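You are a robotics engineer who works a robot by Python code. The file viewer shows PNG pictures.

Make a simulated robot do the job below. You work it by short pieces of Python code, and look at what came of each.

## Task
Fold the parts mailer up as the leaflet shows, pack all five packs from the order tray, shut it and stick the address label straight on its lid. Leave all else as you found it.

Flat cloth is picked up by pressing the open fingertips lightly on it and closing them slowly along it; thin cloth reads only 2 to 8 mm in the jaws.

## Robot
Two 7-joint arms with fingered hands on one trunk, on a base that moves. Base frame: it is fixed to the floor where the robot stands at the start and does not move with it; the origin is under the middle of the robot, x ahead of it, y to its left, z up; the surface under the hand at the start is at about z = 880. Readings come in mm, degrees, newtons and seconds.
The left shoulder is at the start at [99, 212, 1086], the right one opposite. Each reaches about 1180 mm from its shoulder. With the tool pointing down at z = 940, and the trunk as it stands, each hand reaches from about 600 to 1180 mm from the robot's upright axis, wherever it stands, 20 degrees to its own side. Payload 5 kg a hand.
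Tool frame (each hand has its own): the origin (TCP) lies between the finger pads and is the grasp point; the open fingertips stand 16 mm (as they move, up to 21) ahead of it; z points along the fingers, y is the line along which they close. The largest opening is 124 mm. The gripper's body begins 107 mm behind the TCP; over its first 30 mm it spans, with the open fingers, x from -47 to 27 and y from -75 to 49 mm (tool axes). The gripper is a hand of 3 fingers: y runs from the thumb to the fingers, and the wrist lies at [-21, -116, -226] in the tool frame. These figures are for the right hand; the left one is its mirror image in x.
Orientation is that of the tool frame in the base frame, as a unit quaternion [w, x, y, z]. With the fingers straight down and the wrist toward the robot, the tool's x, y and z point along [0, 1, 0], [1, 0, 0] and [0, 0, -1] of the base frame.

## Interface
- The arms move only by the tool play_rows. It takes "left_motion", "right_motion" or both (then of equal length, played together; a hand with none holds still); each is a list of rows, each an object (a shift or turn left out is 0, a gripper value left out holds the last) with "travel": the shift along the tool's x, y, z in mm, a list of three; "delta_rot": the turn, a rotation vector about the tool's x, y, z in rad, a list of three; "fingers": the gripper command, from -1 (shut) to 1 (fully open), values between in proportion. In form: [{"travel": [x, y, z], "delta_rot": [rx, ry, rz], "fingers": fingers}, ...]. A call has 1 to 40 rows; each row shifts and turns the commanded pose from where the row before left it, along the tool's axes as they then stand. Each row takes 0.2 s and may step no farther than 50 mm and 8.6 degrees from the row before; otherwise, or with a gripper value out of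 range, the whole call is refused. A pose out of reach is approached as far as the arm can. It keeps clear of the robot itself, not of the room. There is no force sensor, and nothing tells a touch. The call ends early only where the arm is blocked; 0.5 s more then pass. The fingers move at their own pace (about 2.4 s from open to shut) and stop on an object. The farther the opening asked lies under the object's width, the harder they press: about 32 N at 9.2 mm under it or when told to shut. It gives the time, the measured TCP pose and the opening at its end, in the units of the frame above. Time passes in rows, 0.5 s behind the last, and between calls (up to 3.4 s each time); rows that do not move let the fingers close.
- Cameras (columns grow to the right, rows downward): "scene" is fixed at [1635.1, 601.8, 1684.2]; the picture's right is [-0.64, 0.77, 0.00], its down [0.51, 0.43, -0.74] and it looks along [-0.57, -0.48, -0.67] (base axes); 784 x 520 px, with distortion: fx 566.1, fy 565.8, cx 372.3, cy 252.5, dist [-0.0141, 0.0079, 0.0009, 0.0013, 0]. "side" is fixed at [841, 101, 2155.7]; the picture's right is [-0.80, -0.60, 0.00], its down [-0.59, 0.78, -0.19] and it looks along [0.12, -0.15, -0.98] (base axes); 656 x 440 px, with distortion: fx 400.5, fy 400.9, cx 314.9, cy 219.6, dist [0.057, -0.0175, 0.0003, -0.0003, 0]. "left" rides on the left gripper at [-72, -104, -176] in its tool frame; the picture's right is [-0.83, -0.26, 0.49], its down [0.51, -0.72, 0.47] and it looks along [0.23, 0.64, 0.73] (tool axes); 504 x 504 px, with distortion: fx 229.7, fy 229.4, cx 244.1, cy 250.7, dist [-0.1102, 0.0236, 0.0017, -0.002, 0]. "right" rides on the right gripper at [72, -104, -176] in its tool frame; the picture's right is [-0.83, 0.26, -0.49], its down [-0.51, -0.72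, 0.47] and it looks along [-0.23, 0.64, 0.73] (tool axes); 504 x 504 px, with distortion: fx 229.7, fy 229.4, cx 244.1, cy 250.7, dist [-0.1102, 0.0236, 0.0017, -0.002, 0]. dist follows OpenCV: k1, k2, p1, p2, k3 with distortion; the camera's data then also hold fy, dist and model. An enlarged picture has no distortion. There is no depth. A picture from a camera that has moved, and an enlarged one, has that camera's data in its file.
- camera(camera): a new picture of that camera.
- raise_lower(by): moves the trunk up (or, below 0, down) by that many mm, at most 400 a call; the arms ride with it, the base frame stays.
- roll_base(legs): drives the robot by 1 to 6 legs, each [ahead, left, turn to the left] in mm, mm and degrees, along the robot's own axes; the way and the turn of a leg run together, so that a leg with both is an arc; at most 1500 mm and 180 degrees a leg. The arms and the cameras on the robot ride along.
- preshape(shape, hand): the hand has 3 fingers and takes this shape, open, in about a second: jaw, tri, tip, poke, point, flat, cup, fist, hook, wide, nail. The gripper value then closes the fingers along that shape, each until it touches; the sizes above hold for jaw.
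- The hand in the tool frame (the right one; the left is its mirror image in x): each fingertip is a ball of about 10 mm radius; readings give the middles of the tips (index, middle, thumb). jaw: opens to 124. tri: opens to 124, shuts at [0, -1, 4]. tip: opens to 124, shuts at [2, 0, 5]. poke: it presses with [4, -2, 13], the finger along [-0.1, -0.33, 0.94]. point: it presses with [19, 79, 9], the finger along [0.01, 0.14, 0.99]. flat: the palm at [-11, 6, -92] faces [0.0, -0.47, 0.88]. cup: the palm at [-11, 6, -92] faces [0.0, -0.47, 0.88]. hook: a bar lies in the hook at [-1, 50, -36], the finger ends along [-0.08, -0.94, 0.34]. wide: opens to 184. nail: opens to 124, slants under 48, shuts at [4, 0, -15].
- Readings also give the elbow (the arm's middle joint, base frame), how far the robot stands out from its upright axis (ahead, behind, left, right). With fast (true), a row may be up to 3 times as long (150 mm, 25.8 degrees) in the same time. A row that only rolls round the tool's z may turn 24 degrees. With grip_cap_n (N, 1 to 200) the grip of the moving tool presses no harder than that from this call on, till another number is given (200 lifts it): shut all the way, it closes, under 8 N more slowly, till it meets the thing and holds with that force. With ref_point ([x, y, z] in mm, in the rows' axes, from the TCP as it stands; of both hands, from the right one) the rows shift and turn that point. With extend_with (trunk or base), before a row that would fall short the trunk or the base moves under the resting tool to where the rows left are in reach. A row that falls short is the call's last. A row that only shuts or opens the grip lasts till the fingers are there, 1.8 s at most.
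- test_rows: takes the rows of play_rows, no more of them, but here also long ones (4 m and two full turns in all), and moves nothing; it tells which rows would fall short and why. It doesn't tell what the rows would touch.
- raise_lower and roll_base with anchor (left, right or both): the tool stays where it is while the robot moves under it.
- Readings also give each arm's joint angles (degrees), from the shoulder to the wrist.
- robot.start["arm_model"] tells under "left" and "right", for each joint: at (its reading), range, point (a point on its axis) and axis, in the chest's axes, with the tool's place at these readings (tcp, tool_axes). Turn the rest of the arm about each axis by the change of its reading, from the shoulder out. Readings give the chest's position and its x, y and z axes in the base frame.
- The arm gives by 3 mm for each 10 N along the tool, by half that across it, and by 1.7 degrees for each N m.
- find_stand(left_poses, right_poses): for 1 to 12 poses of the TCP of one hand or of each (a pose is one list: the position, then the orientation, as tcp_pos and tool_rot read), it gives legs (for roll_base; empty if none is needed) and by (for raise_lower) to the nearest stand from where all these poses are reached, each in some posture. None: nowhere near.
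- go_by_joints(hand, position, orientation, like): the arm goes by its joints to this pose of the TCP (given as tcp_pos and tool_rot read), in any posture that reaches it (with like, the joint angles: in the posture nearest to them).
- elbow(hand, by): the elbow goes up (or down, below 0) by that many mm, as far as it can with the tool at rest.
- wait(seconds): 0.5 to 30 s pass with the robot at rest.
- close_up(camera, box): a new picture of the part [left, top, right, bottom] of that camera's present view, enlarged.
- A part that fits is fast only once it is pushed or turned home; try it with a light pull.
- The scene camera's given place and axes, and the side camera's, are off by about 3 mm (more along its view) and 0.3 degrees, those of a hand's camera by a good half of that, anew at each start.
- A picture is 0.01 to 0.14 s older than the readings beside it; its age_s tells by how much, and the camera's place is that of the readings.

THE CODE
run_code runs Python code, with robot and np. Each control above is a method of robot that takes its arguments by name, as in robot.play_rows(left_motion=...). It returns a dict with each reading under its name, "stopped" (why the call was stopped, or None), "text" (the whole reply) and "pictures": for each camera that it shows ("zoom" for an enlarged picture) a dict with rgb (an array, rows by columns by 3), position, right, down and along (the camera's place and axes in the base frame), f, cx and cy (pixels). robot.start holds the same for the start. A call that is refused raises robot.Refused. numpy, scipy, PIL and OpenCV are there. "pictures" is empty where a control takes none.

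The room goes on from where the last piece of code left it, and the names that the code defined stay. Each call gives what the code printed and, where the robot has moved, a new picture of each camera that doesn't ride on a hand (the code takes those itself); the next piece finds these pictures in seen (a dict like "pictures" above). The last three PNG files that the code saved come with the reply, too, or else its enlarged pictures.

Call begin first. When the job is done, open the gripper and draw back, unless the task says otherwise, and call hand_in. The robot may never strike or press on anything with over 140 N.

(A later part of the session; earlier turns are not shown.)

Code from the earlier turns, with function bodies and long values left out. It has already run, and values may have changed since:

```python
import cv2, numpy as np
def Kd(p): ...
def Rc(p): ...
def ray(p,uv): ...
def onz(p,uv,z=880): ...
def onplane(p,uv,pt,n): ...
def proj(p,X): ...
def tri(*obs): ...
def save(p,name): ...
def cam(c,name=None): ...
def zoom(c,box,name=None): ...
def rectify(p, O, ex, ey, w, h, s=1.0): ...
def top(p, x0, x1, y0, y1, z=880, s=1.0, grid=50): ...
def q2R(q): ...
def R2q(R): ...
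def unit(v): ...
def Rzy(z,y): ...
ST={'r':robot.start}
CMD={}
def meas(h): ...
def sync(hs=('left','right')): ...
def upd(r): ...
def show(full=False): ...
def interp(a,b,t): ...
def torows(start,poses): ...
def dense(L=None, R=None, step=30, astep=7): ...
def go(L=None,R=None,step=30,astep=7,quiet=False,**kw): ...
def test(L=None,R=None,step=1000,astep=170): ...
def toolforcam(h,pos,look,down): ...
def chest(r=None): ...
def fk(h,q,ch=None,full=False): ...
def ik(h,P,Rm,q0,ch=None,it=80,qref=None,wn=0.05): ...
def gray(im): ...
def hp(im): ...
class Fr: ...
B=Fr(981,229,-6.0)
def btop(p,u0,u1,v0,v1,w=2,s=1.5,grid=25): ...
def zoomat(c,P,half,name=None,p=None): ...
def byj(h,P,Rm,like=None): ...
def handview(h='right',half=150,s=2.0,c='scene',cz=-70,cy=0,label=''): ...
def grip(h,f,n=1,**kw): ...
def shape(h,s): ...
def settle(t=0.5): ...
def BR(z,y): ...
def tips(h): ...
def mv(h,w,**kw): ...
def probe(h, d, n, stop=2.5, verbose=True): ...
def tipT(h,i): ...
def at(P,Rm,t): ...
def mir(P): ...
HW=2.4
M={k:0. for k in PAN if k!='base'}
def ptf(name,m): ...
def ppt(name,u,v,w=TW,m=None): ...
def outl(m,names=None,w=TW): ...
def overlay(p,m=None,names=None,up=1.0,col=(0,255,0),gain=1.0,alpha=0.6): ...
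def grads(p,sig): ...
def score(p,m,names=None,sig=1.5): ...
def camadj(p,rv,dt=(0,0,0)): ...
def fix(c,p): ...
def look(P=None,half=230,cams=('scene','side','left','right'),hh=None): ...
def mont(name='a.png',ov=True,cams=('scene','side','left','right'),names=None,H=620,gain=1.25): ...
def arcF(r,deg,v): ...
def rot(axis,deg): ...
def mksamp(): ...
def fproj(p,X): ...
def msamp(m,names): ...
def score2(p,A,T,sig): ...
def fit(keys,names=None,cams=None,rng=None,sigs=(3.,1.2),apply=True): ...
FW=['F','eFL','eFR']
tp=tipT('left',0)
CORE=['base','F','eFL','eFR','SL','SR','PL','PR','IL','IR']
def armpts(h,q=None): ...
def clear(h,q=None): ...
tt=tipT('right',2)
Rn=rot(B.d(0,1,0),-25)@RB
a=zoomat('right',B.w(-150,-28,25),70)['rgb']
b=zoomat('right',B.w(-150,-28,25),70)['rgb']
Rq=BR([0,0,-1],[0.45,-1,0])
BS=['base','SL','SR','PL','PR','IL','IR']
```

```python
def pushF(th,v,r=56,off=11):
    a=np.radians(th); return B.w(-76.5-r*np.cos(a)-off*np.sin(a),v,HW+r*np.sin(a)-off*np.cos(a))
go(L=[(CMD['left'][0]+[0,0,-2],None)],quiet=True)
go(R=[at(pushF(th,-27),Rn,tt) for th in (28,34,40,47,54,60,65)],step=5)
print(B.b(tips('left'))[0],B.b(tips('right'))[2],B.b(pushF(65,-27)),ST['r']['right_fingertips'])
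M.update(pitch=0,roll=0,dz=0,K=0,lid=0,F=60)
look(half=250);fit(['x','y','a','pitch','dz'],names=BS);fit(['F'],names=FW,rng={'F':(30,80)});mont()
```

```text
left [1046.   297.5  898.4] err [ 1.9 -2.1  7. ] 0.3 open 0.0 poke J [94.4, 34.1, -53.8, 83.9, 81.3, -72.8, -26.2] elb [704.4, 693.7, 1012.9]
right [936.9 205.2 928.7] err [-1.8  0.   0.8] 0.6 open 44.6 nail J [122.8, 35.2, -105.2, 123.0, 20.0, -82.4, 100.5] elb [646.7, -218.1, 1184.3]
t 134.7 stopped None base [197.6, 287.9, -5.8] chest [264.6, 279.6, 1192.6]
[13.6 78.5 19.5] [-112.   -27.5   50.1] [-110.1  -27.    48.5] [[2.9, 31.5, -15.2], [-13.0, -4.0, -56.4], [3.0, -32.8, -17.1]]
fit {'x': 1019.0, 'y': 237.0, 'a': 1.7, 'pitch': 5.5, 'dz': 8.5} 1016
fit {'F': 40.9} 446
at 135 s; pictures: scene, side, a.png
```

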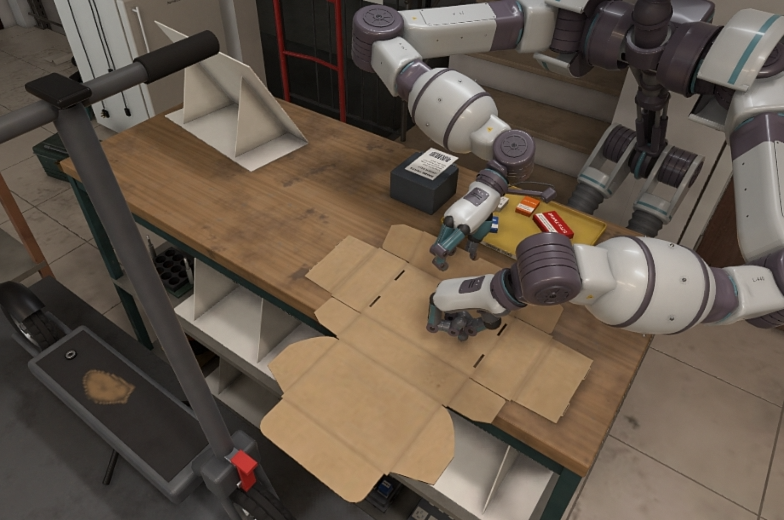

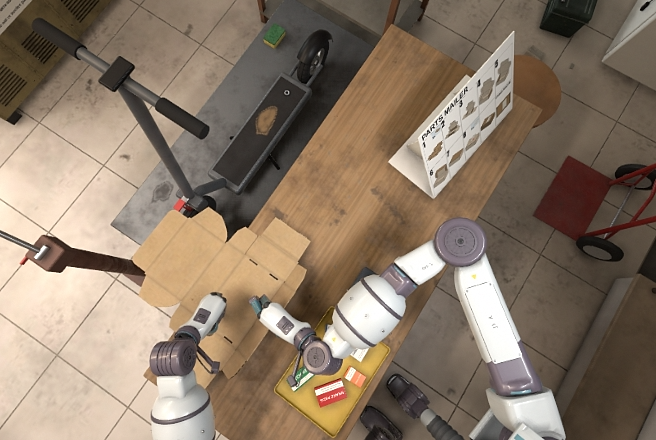

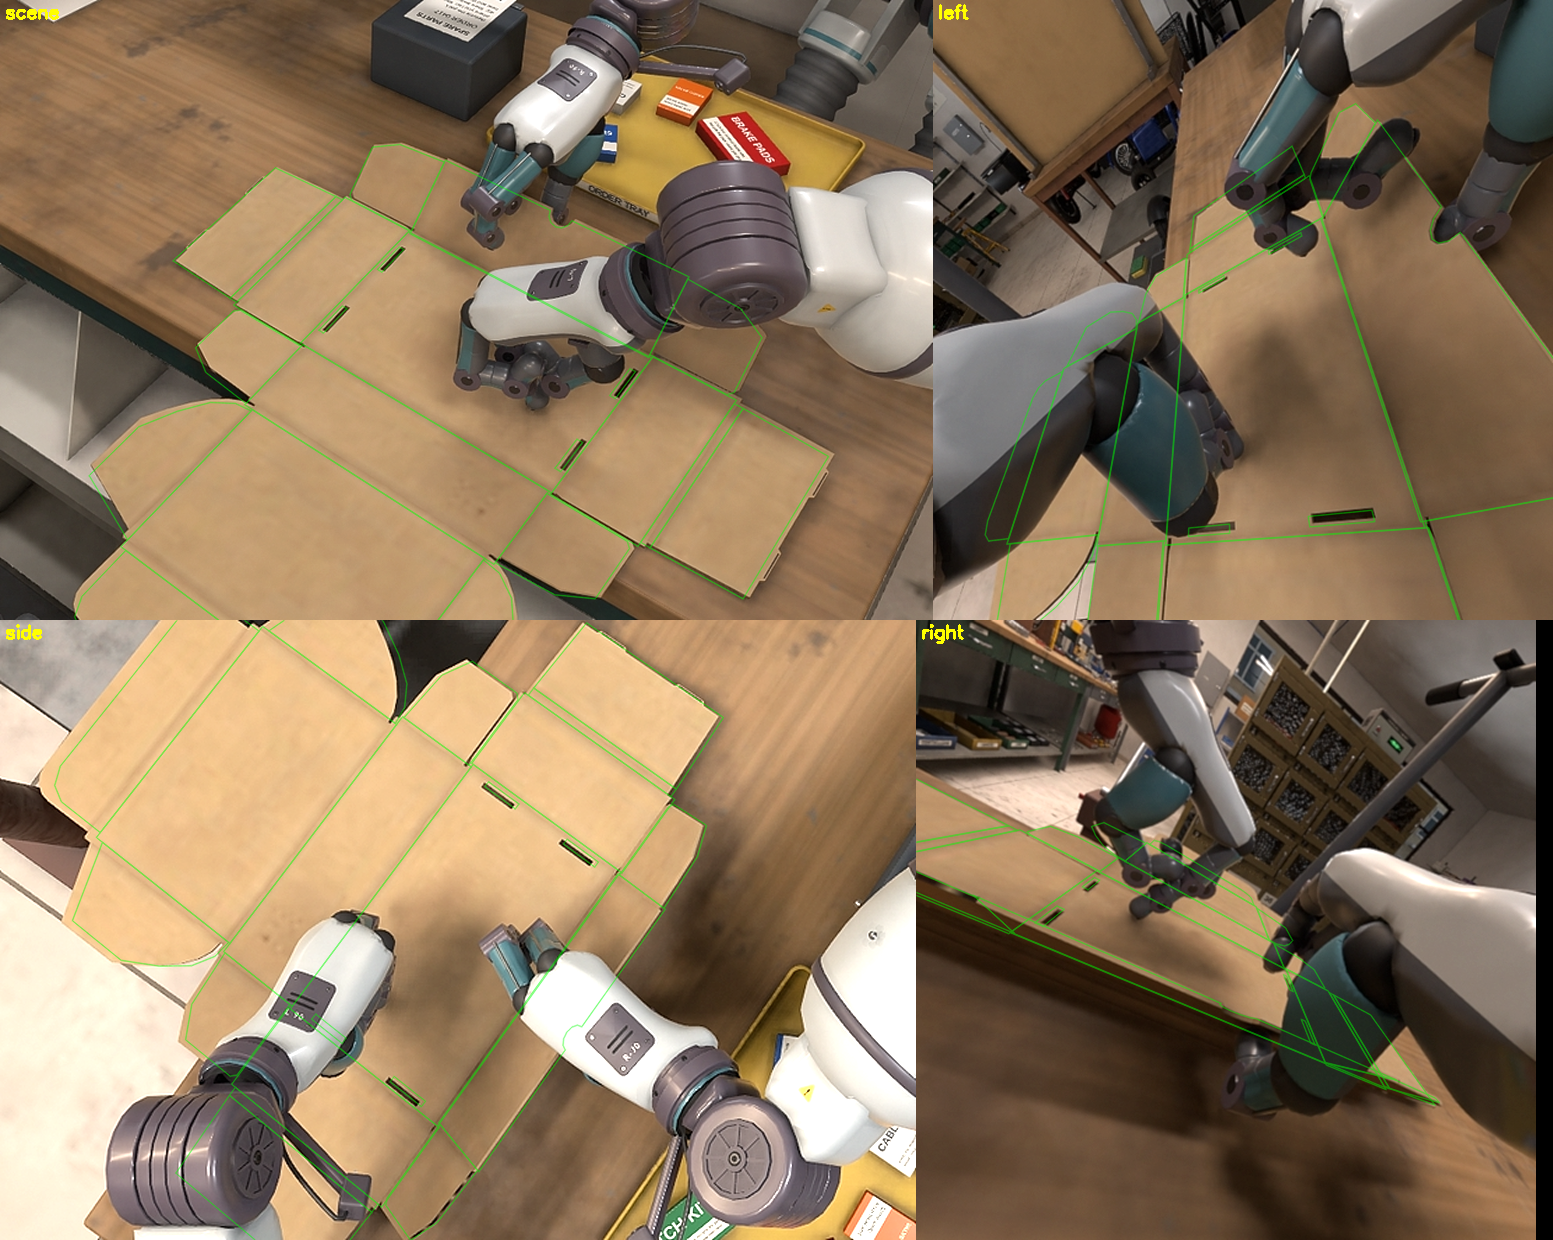

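```python
P0=tips('right')[2]
go(R=[at(B.w(-125,-27,30),Rn,tt),at(B.w(-140,-27,16),Rn,tt)],step=5,quiet=True)
go(L=[(CMD['left'][0]+[0,0,50],None)],step=8)
shape('left','jaw');grip('left',0)
M.update(pitch=0,roll=0,dz=0,K=0,lid=0,F=25)
look(half=250);fit(['x','y','a','pitch','dz'],names=BS);fit(['F'],names=FW,rng={'F':(0,50)});fit(['K','lid'],names=['K','lid','eKL','eKR','wL','wR','flap']);mont()
print(B.b(tips('right')))
```

```text
left [1046.3  298.6  940.3] err [ 2.2 -1.  -1.1] 0.3 open 0.0 poke J [97.4, 34.1, -53.2, 84.4, 82.5, -75.6, -24.6] elb [712.9, 696.4, 1033.9]
right [914.5 198.8 896.6] err [-1.8 -0.2  1.2] 0.3 open 44.4 nail J [120.4, 35.9, -107.2, 125.2, 16.4, -83.9, 102.8] elb [644.0, -227.6, 1164.0]
t 139.1 stopped None base [197.6, 287.8, -5.8] chest [264.5, 280.6, 1191.5]
fit {'x': 1021.7, 'y': 235.0, 'a': 3.2, 'pitch': -0.3, 'dz': 0.3} 1126
fit {'F': 22.0} 411
fit {'K': -0.9, 'lid': -2.2} 1071
[[ -86.3  -30.6   43.9]
 [-137.8  -38.8   66.2]
 [-145.8  -22.2   16.5]]
at 142 s; pictures: scene, side, a.png
```

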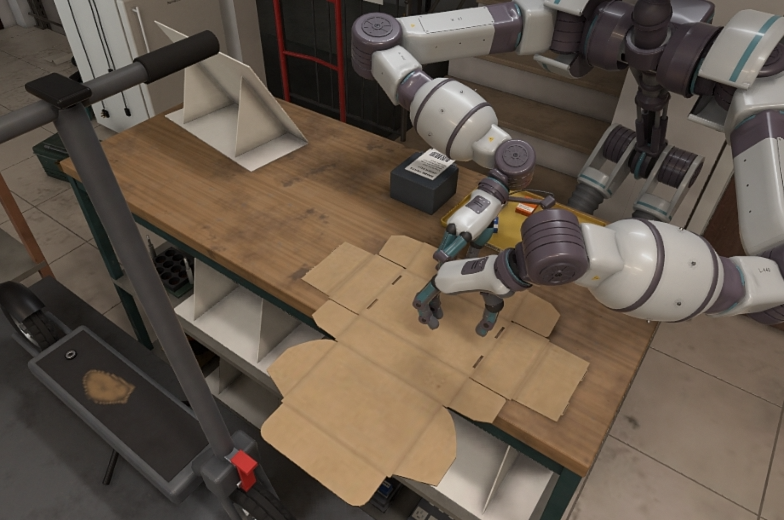

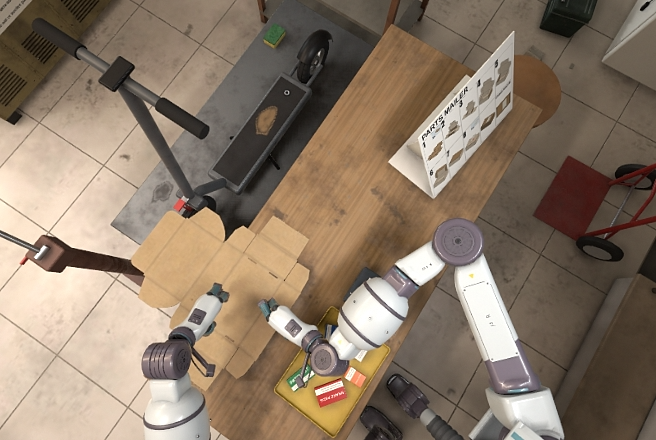

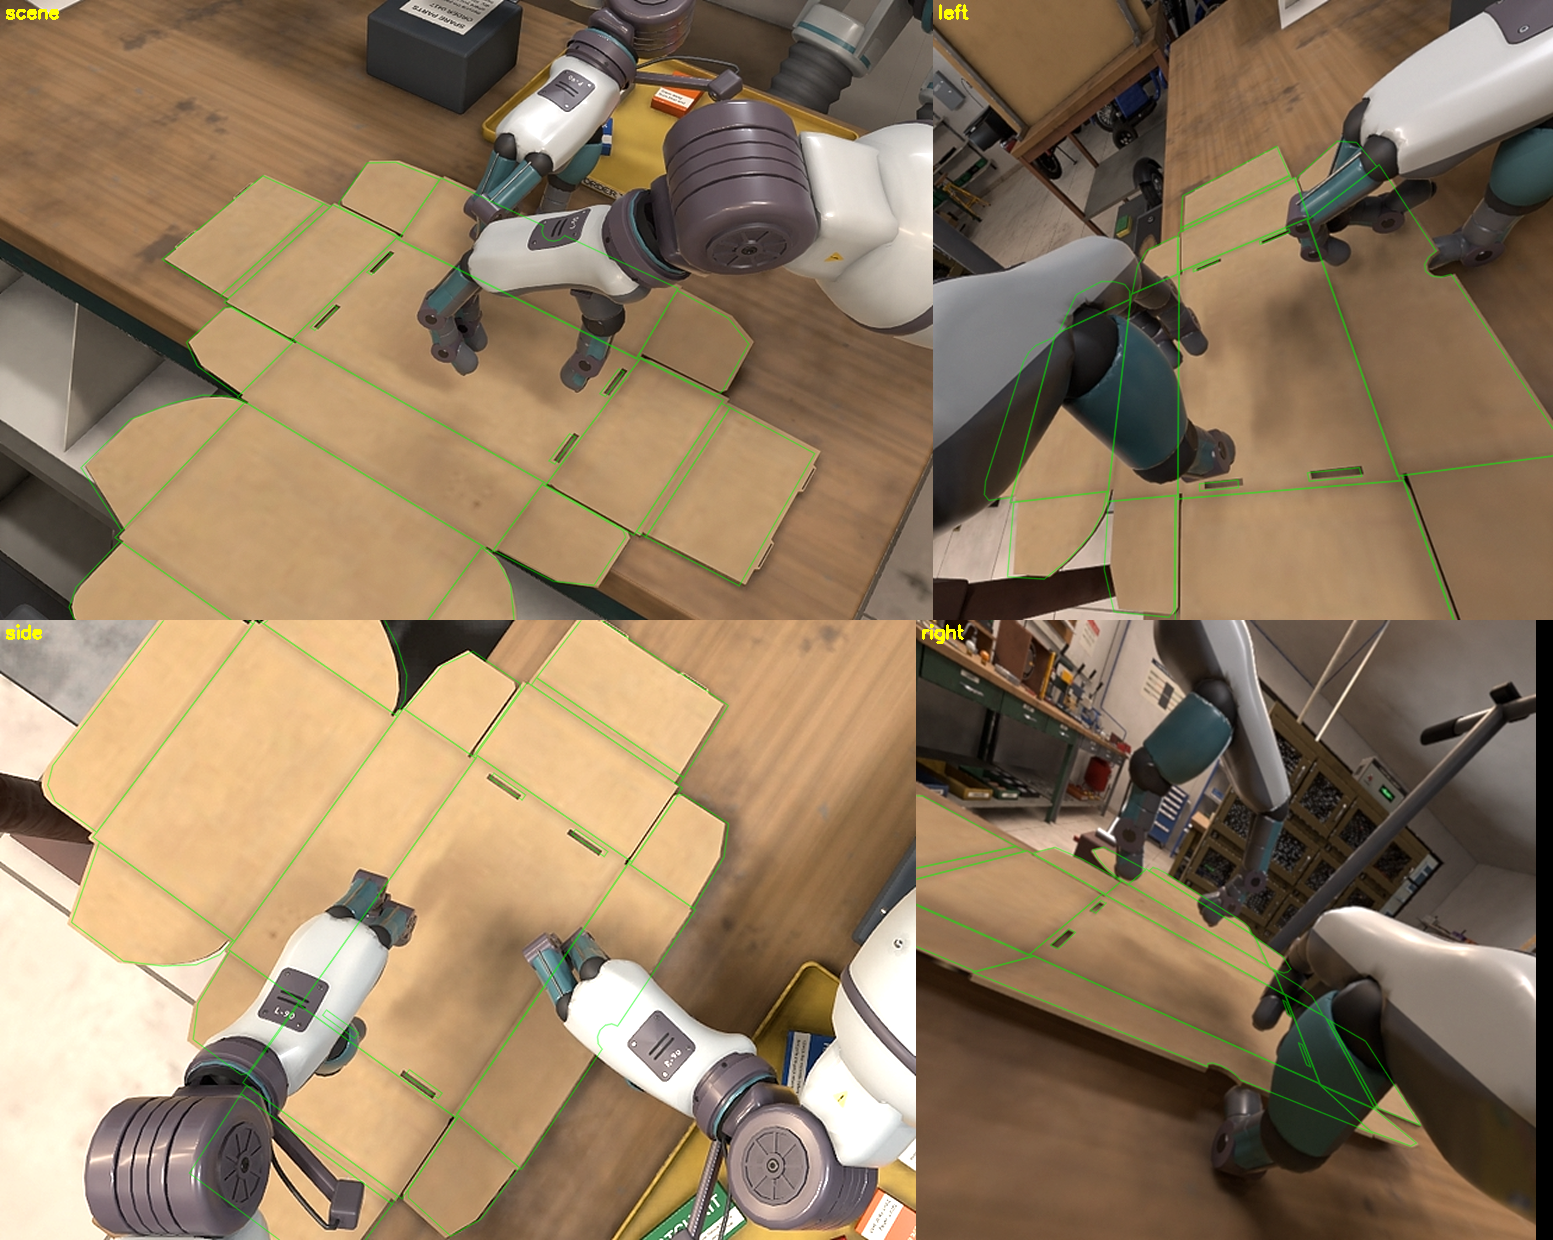

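```python
M.update(pitch=0,roll=0,dz=0,K=0,lid=0)
RB=BR([0,0,-1],[1,0,0]);RL=BR([0,0,-1],[0,-1,0]);Rn=rot(B.d(0,1,0),-25)@RB
go(R=[at(B.w(-160,-25,17),Rn,tt),at(B.w(-160,-85,17),Rn,tt),at(B.w(-143,-85,16),Rn,tt)],step=12,quiet=True);clear('right')
RLh=rot(B.d(1,0,0),-1)@RL
go(L=[(B.w(-5,42,60),RLh,0.62),(None,None,0.62),(B.w(-5,42,26),RLh)],quiet=True)
print(ST['r']['left_fingertips'],B.b(tips('left')))
go(L=[(B.w(-5,42,9),RLh)],step=4);print(ST['r']['left_fingertips'],B.b(tips('left')))
go(R=[at(pushF(th,-85),Rn,tt) for th in (30,36,42,48,54,60,66)],step=5)
print(B.b(tips('left')),B.b(tips('right'))[2],B.b(pushF(66,-85)),ST['r']['right_fingertips'])
M.update(F=60)
look(half=250);fit(['x','y','a','pitch','dz'],names=BS);fit(['F'],names=FW,rng={'F':(30,80)});mont()
```

```text
right {'elbow': ([577, -291, 1176], 'above table 230'), 'bulge': ([663, -49, 1101], 'above table 134'), 'j6': ([719, 109, 1051], 'above table 100'), 'cam': ([746, 205, 1013], 'above table 107')}
[[-8.8, 59.7, 4.6], [16.2, 59.8, 5.5], [0.4, -61.1, 4.3]] [[-12.5 -19.1  21.2]
 [ 12.5 -19.2  20.2]
 [ -3.5 101.7  19.5]]
left [1015.8  274.5  898. ] err [ 1.5 -2.2  9. ] 0.5 open 100.1 jaw J [93.8, 31.7, -53.0, 83.1, 87.6, -77.9, -40.2] elb [708.2, 674.2, 1005.7]
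right [917.7 140.1 896.2] err [-3.  -1.   0.8] 0.2 open 45.2 nail J [122.0, 46.9, -109.6, 126.4, 13.1, -67.0, 96.2] elb [577.0, -289.2, 1171.0]
t 147.3 stopped None base [197.6, 287.8, -5.8] chest [263.4, 279.0, 1191.7]
[[-8.8, 59.7, 4.6], [14.9, 59.4, 4.1], [0.4, -61.1, 4.3]] [[-12.3 -20.   14.1]
 [ 11.4 -19.7  14.7]
 [ -3.4 100.8  13. ]]
left [1017.1  274.7  898.1] err [ 2.8 -2.   9.1] 0.5 open 99.6 jaw J [94.2, 32.1, -53.6, 83.2, 87.9, -77.4, -40.0] elb [709.7, 682.4, 1010.3]
right [953.5 142.6 926.7] err [-0.8 -0.4 -1.8] 0.5 open 45.2 nail J [125.9, 45.3, -109.0, 122.7, 17.9, -64.4, 94.4] elb [586.9, -282.4, 1199.1]
t 150.8 stopped None base [197.7, 287.8, -5.8] chest [263.3, 280.1, 1191.2]
[[-10.8 -19.9  14.4]
 [ 13.8 -20.3  14.4]
 [ -1.8 100.3  14.6]] [-111.   -85.2   48. ] [-109.3  -85.    49.1] [[2.9, 31.5, -15.2], [-13.0, -4.0, -56.4], [3.2, -33.5, -17.4]]
fit {'x': 1024.9, 'y': 234.6, 'a': 3.8, 'pitch': 0.3, 'dz': 0.6} 1068
fit {'F': 58.6} 436
at 151 s; pictures: scene, side, a.png
```

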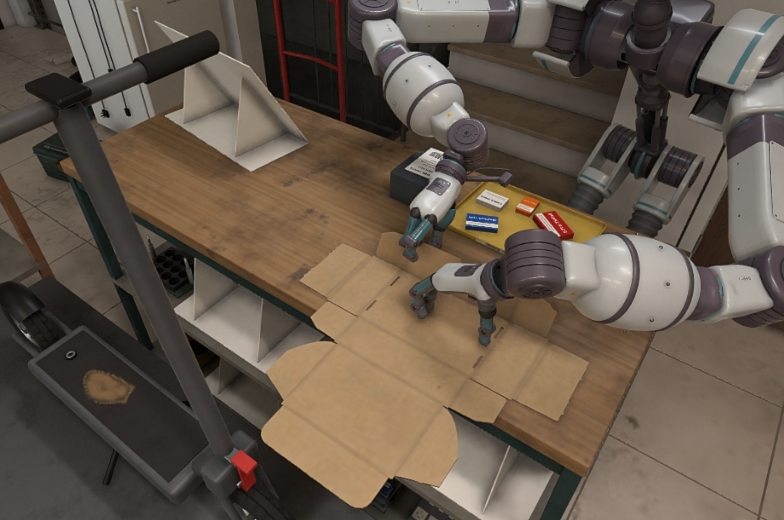

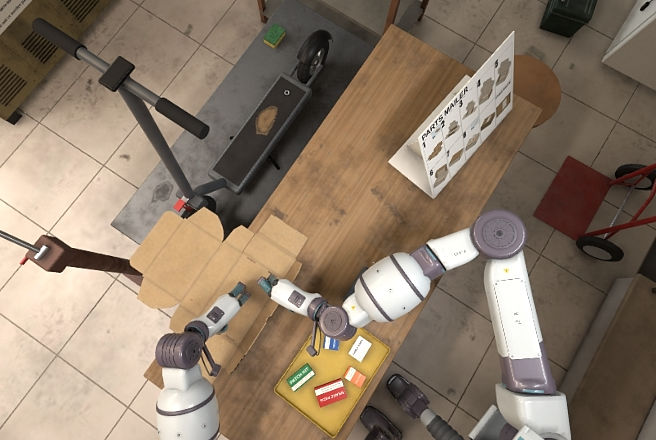

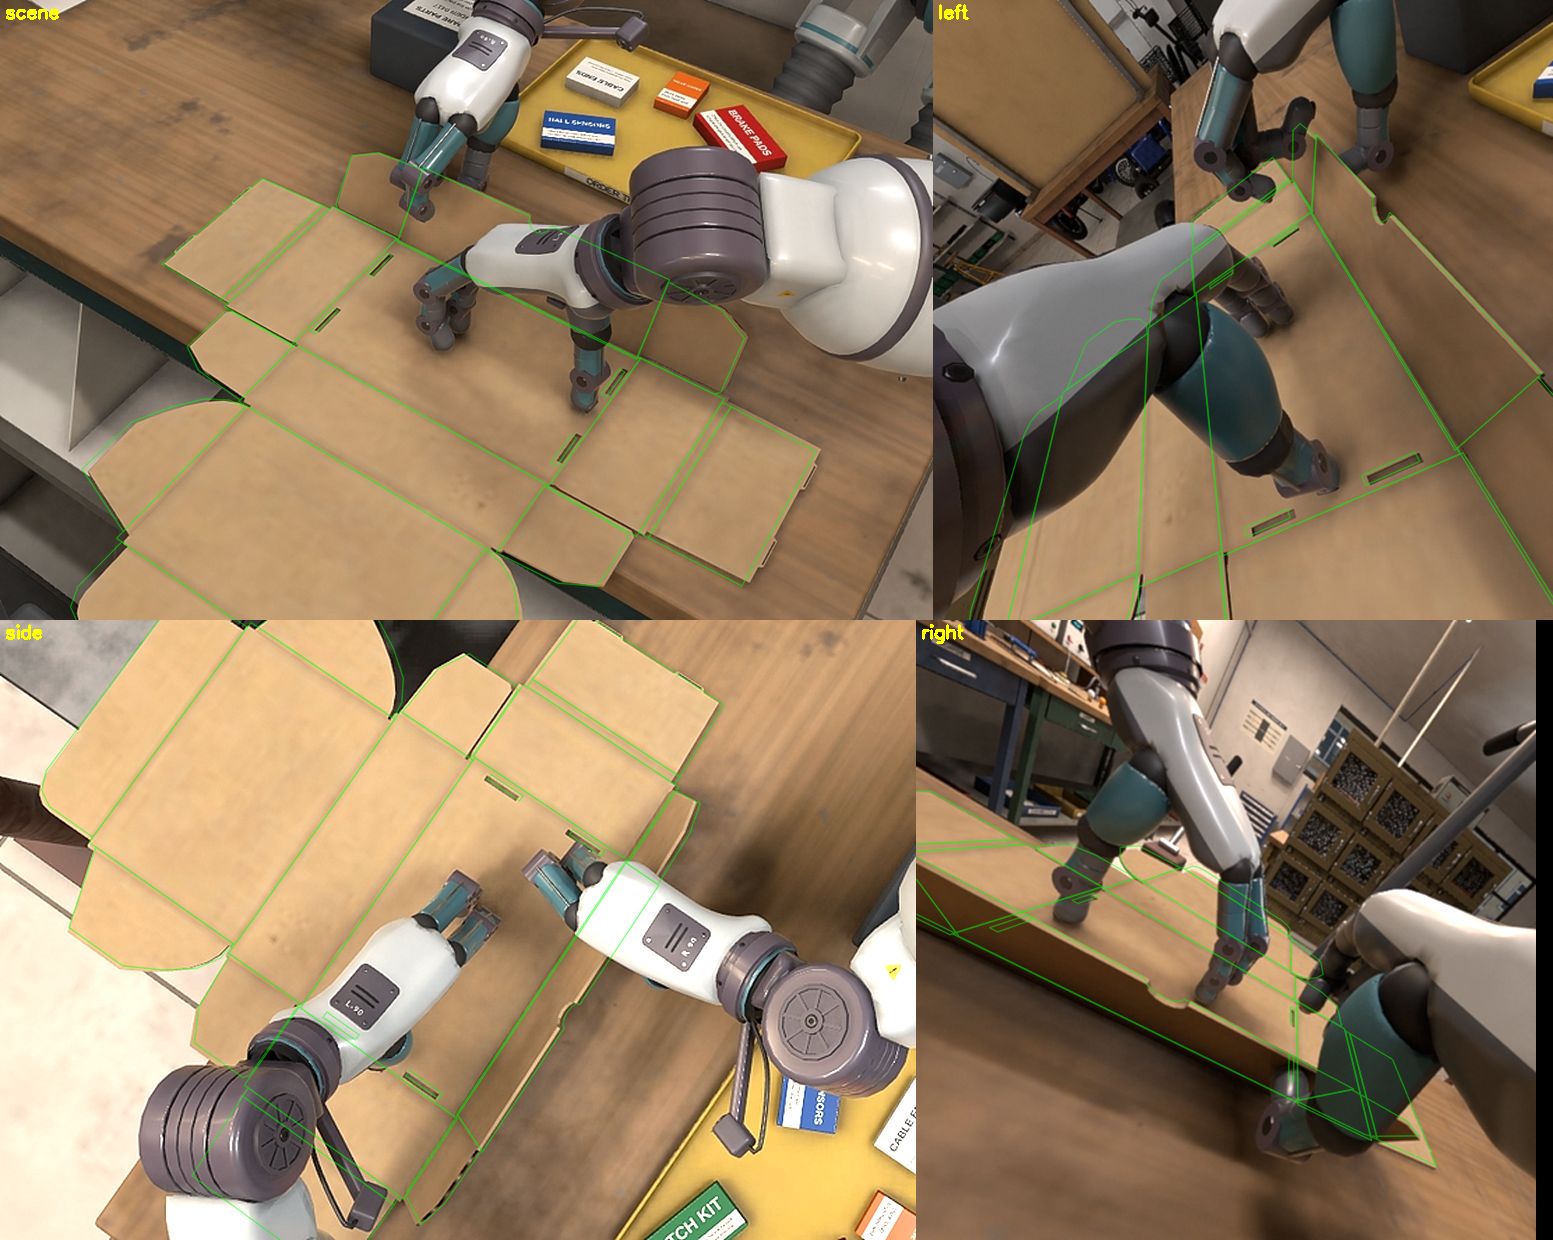

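```python
M.update(pitch=0,dz=0)
go(R=[at(pushF(th,-85),Rn,tt) for th in range(70,113,6)],step=5)
M.update(F=105)
look(half=250);fit(['x','y','a'],names=BS);fit(['F'],names=FW,rng={'F':(80,130)});mont('a.png')
go(R=[at(pushF(th,-85),Rn,tt) for th in (100,88,76)],step=6,quiet=True)
look(half=250);fit(['x','y','a'],names=BS);fit(['F'],names=FW,rng={'F':(50,110)});mont('b.png')
```

```text
left [1016.6  275.1  897.8] err [ 2.3 -1.6  8.8] 0.6 open 96.8 jaw J [93.6, 32.0, -53.8, 82.9, 87.8, -77.1, -40.4] elb [708.7, 678.3, 1014.9]
right [1000.2  144.5  939.7] err [-1.9  0.1  1.8] 0.3 open 44.0 nail J [125.5, 42.7, -107.6, 115.6, 20.9, -60.1, 91.6] elb [604.0, -265.6, 1207.1]
t 154.4 stopped None base [197.7, 287.8, -5.8] chest [263.3, 280.7, 1197.3]
fit {'x': 1036.5, 'y': 235.8, 'a': 10.9} 921
fit {'F': 87.0} 435
fit {'x': 1037.4, 'y': 239.3, 'a': 11.8} 932
fit {'F': 73.2} 397
at 157 s; pictures: scene, side, a.png, b.png
```

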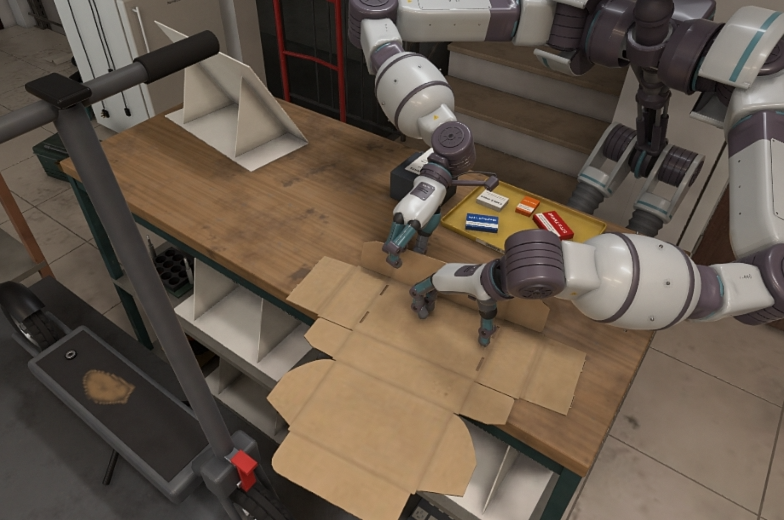

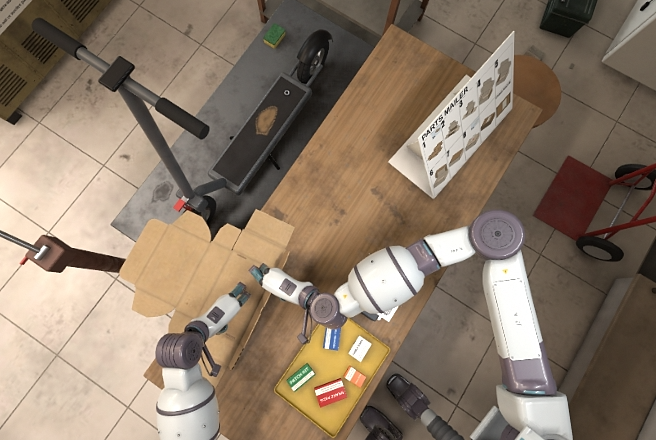

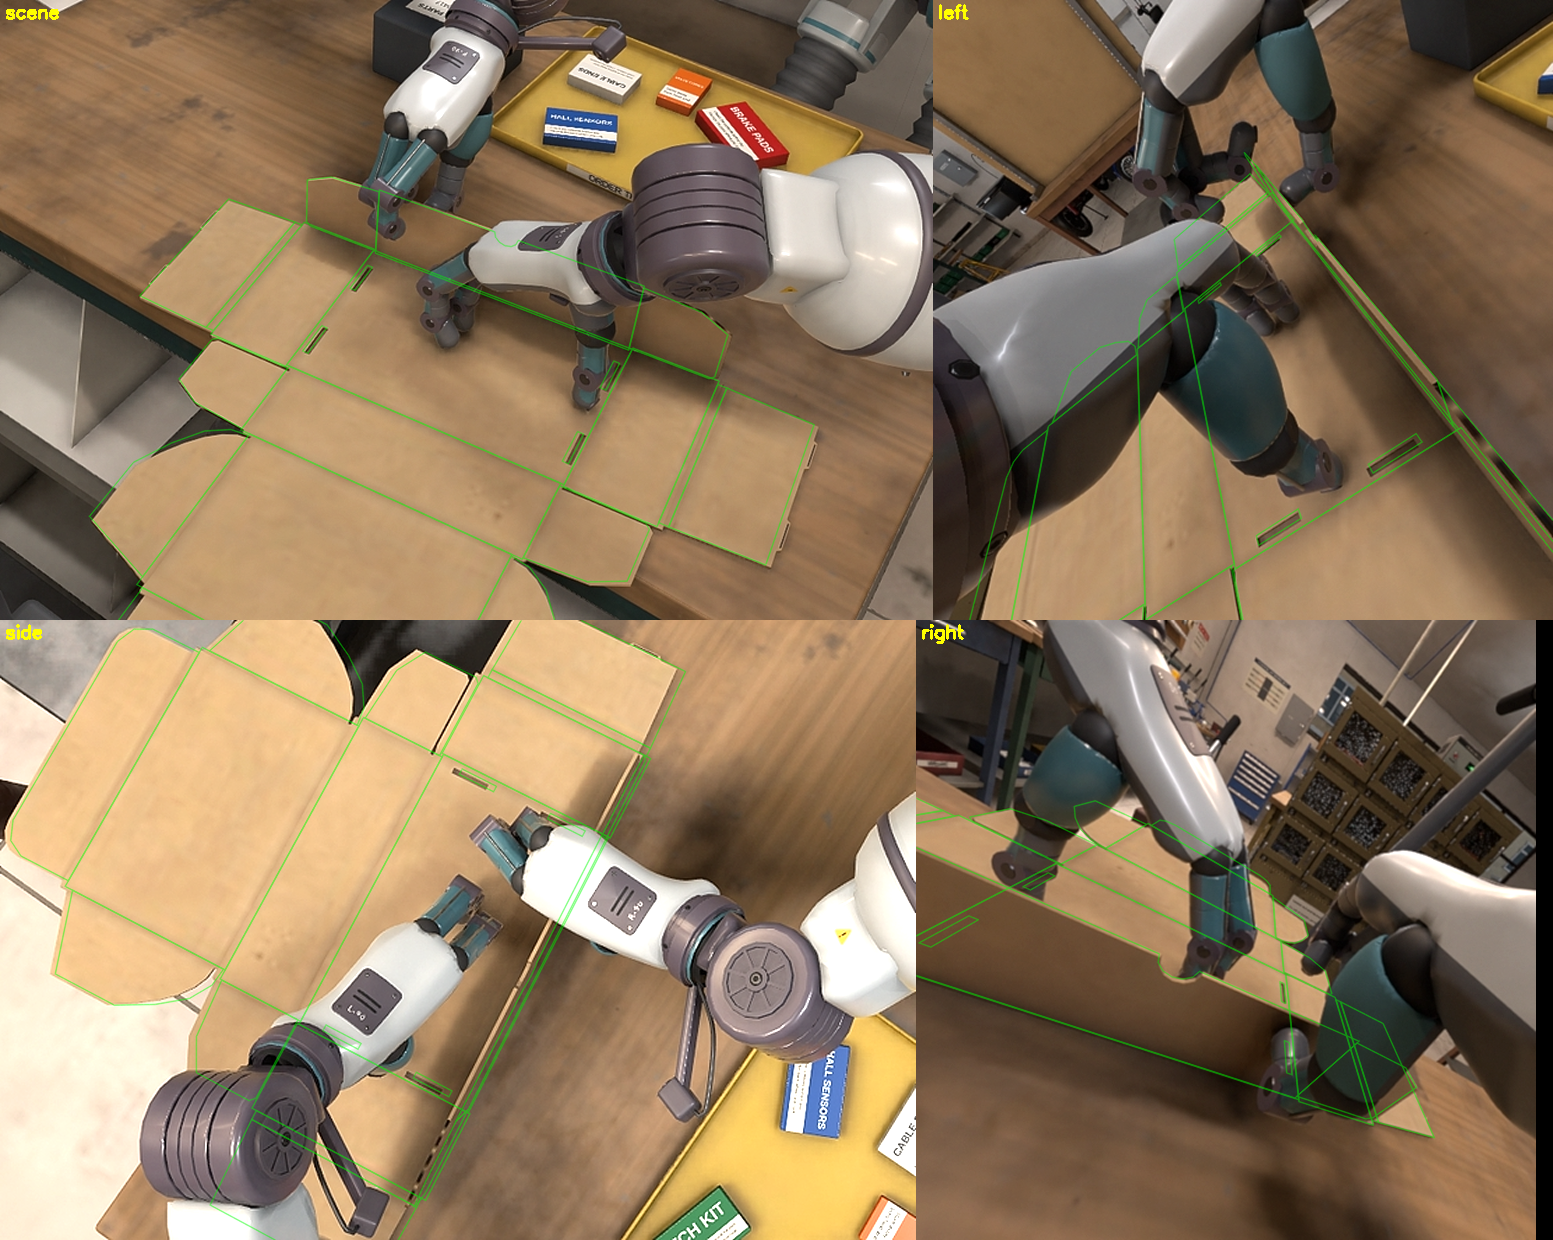

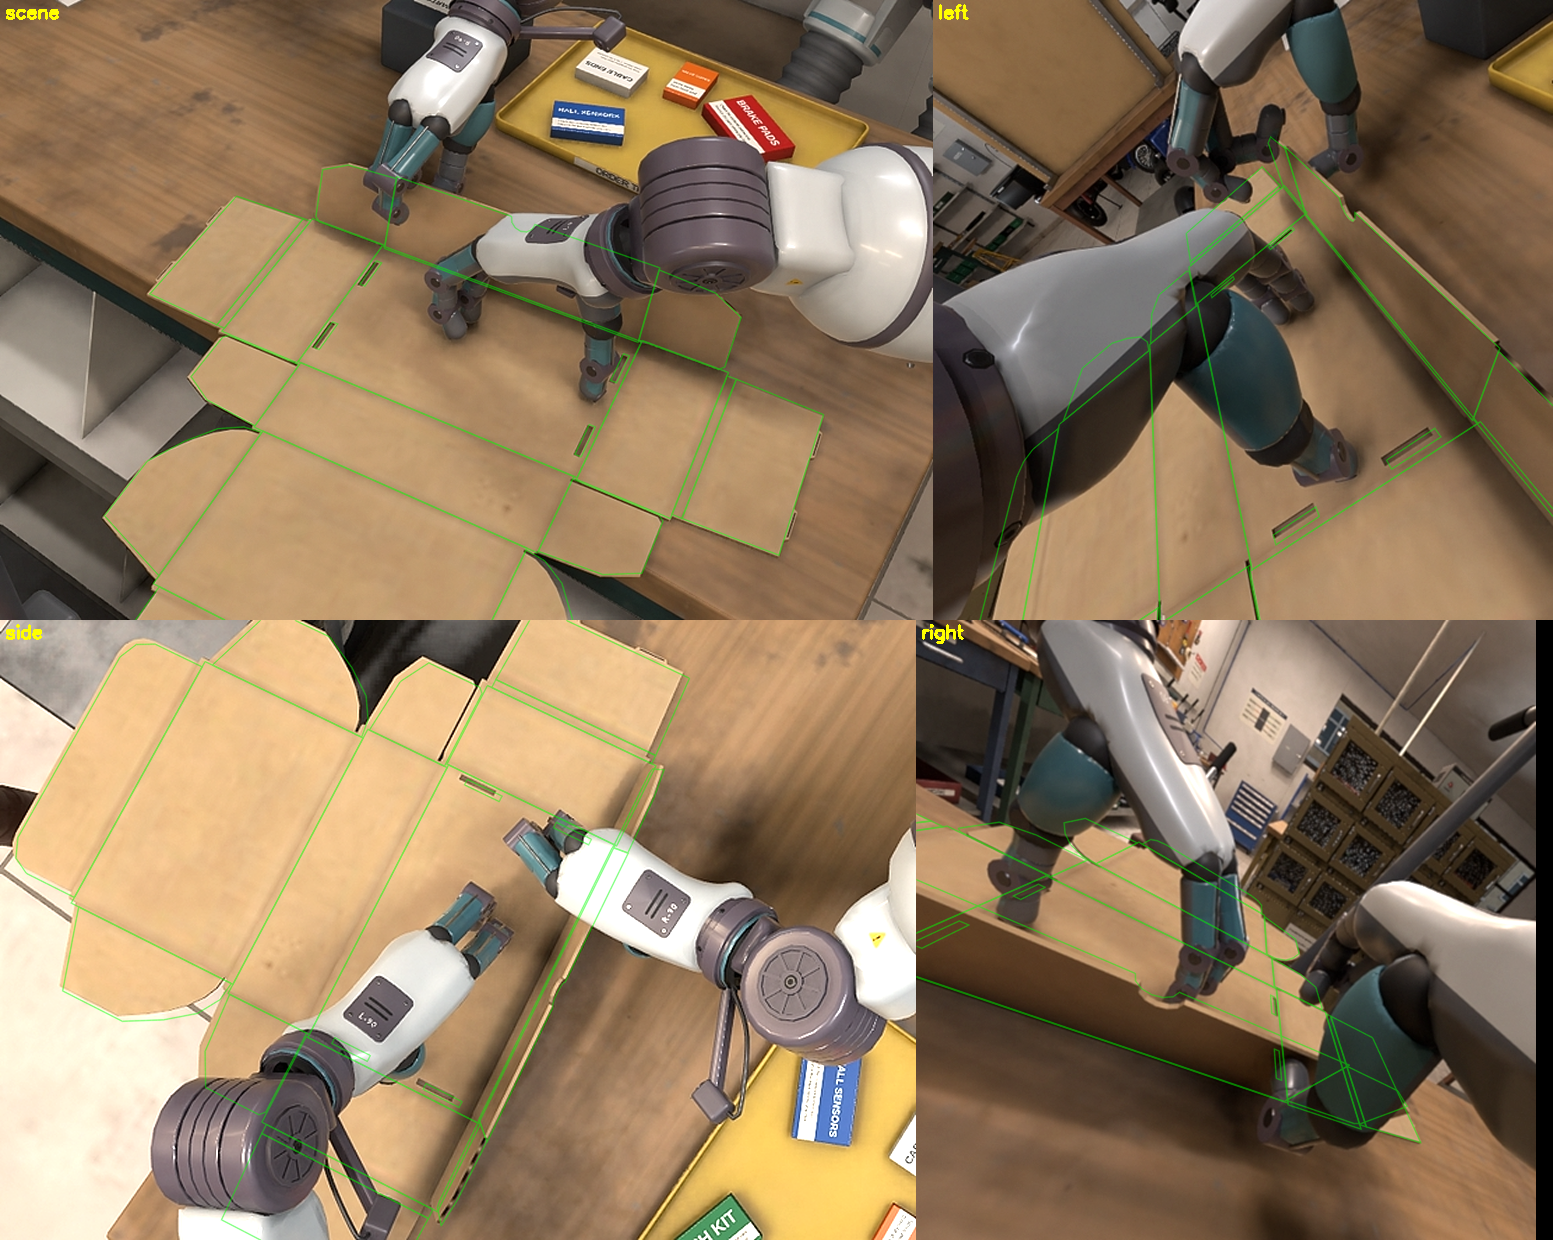

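```python
go(R=[(CMD['right'][0]+B.d(-15,0,0),None),(CMD['right'][0]+B.d(-25,0,70),None)],step=12,quiet=True)
shape('right','jaw');grip('right',-0.2);settle()
look(half=250);fit(['x','y','a'],names=BS,rng={'x':(1030,1046)});fit(['F'],names=FW,rng={'F':(50,90)})
RB=BR([0,0,-1],[1,0,0]);Rg=rot(B.d(0,1,0),-(90-M['F']))@RB
Pg=ppt('F',-76.5-50,-82,HW)
go(R=[(Pg-Rg[:,2]*70,Rg)],quiet=True);go(R=[(Pg,Rg)],step=10,quiet=True);clear('right')
look(half=200);mont()
```

```text
fit {'x': 1041.1, 'y': 238.5, 'a': 11.9} 1076
fit {'F': 56.8} 520
right {'elbow': ([553, -312, 1166], 'above table 220'), 'bulge': ([669, -82, 1096], 'above table 129'), 'j6': ([745, 69, 1050], 'above table 98'), 'cam': ([762, 169, 1016], 'above table 110')}
at 165 s; pictures: scene, side, a.png
```

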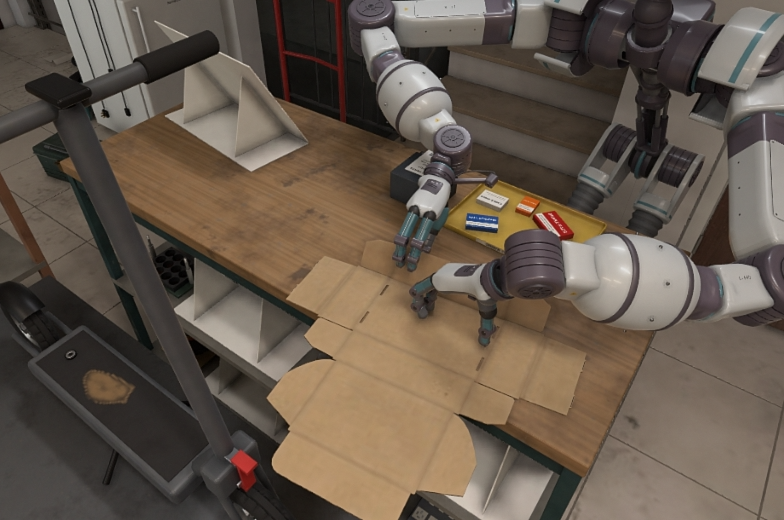

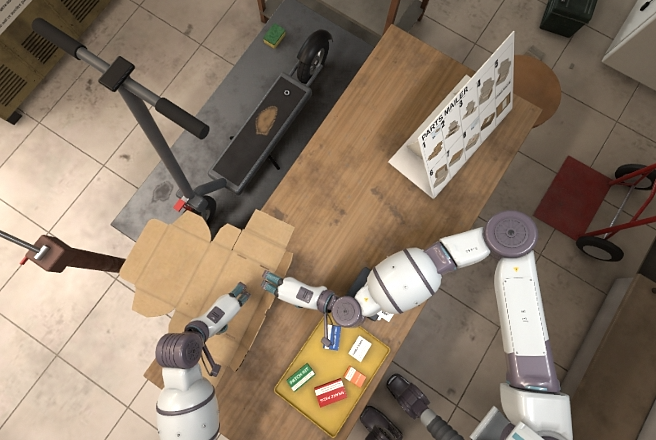

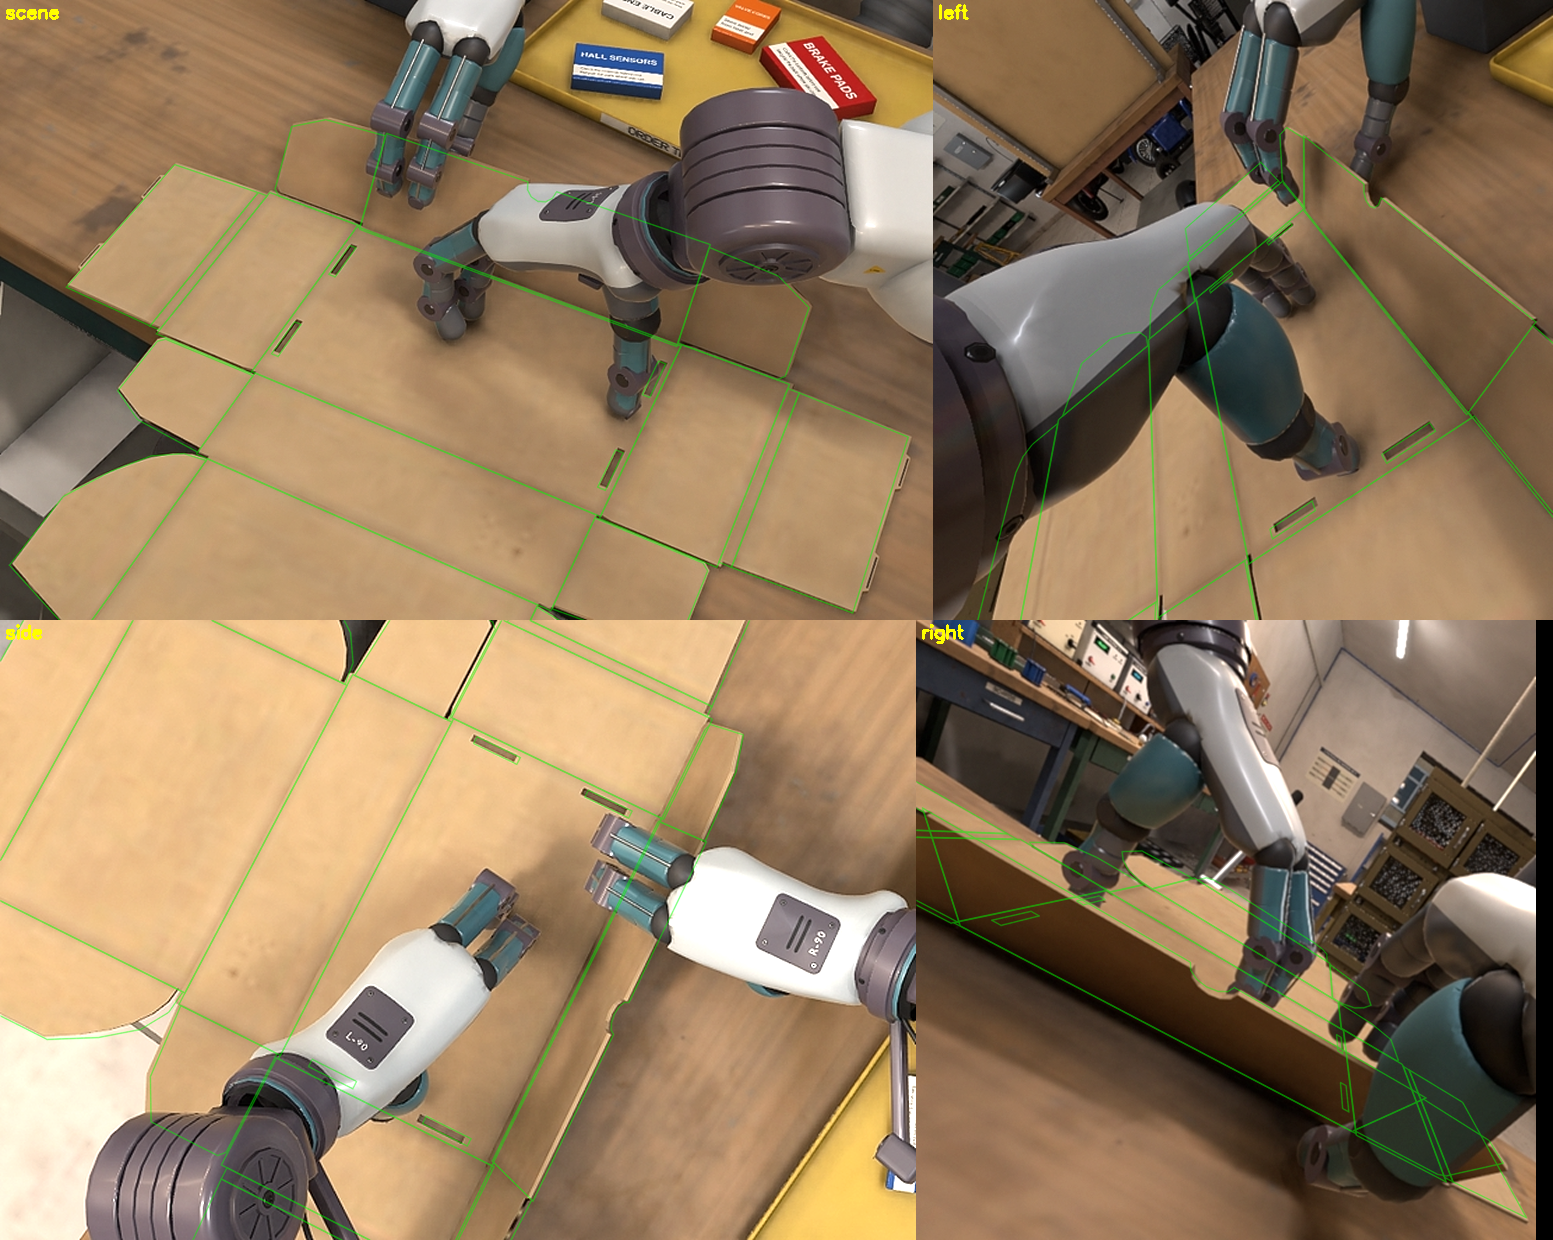

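```python
r=grip('right',-1,grip_cap_n=15);settle();print(ST['r']['right_opening'],ST['r']['right_fingertips'])
go(L=[(CMD['left'][0]+[0,0,20],None),(CMD['left'][0]+[0,0,130],None)],step=15,quiet=True)
def carry(h,x,y,a,dz=0,step=12,astep=2):
    Rr=rot([0,0,1],a-M['a']);P,Rm=CMD[h]
    P2=np.array([x,y,880+dz])+Rr@(P-B.o)
    ok=mv(h,(P2,Rr@Rm),step=step,astep=astep);M.update(x=x,y=y,a=a);B.set(x,y,a);return ok
carry('right',988,228,0)
clear('right')
look(half=250);fit(['x','y','a'],names=BS,rng={'x':(975,1005),'a':(-4,8),'y':(215,245)});fit(['F'],names=FW,rng={'F':(40,90)});mont()
```

```text
0.1 [[7.8, 8.2, 6.4], [-15.8, 7.5, 3.2], [0.4, -11.4, 3.9]]
left [1017.7  275.7 1017.7] err [ 3.4 -1.  -1.3] 0.2 open 98.3 jaw J [102.1, 31.2, -51.2, 83.2, 91.7, -84.5, -35.3] elb [732.1, 669.1, 1064.1]
right [883.9 144.5 924.6] err [-0.2 -1.5  0.4] 0.2 open 0.1 jaw J [117.5, 48.0, -106.6, 133.9, 2.5, -78.6, 98.8] elb [569.3, -299.5, 1151.9]
t 173.6 stopped None base [197.7, 287.9, -5.8] chest [265.7, 281.0, 1192.5]
right {'elbow': ([571, -297, 1150], 'above table 204'), 'bulge': ([627, -42, 1089], 'above table 122'), 'j6': ([664, 124, 1049], 'above table 97'), 'cam': ([701, 218, 1015], 'above table 109')}
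fit {'x': 986.8, 'y': 228.8, 'a': 2.1} 1176
fit {'F': 53.4} 459
at 174 s; pictures: scene, side, a.png
```

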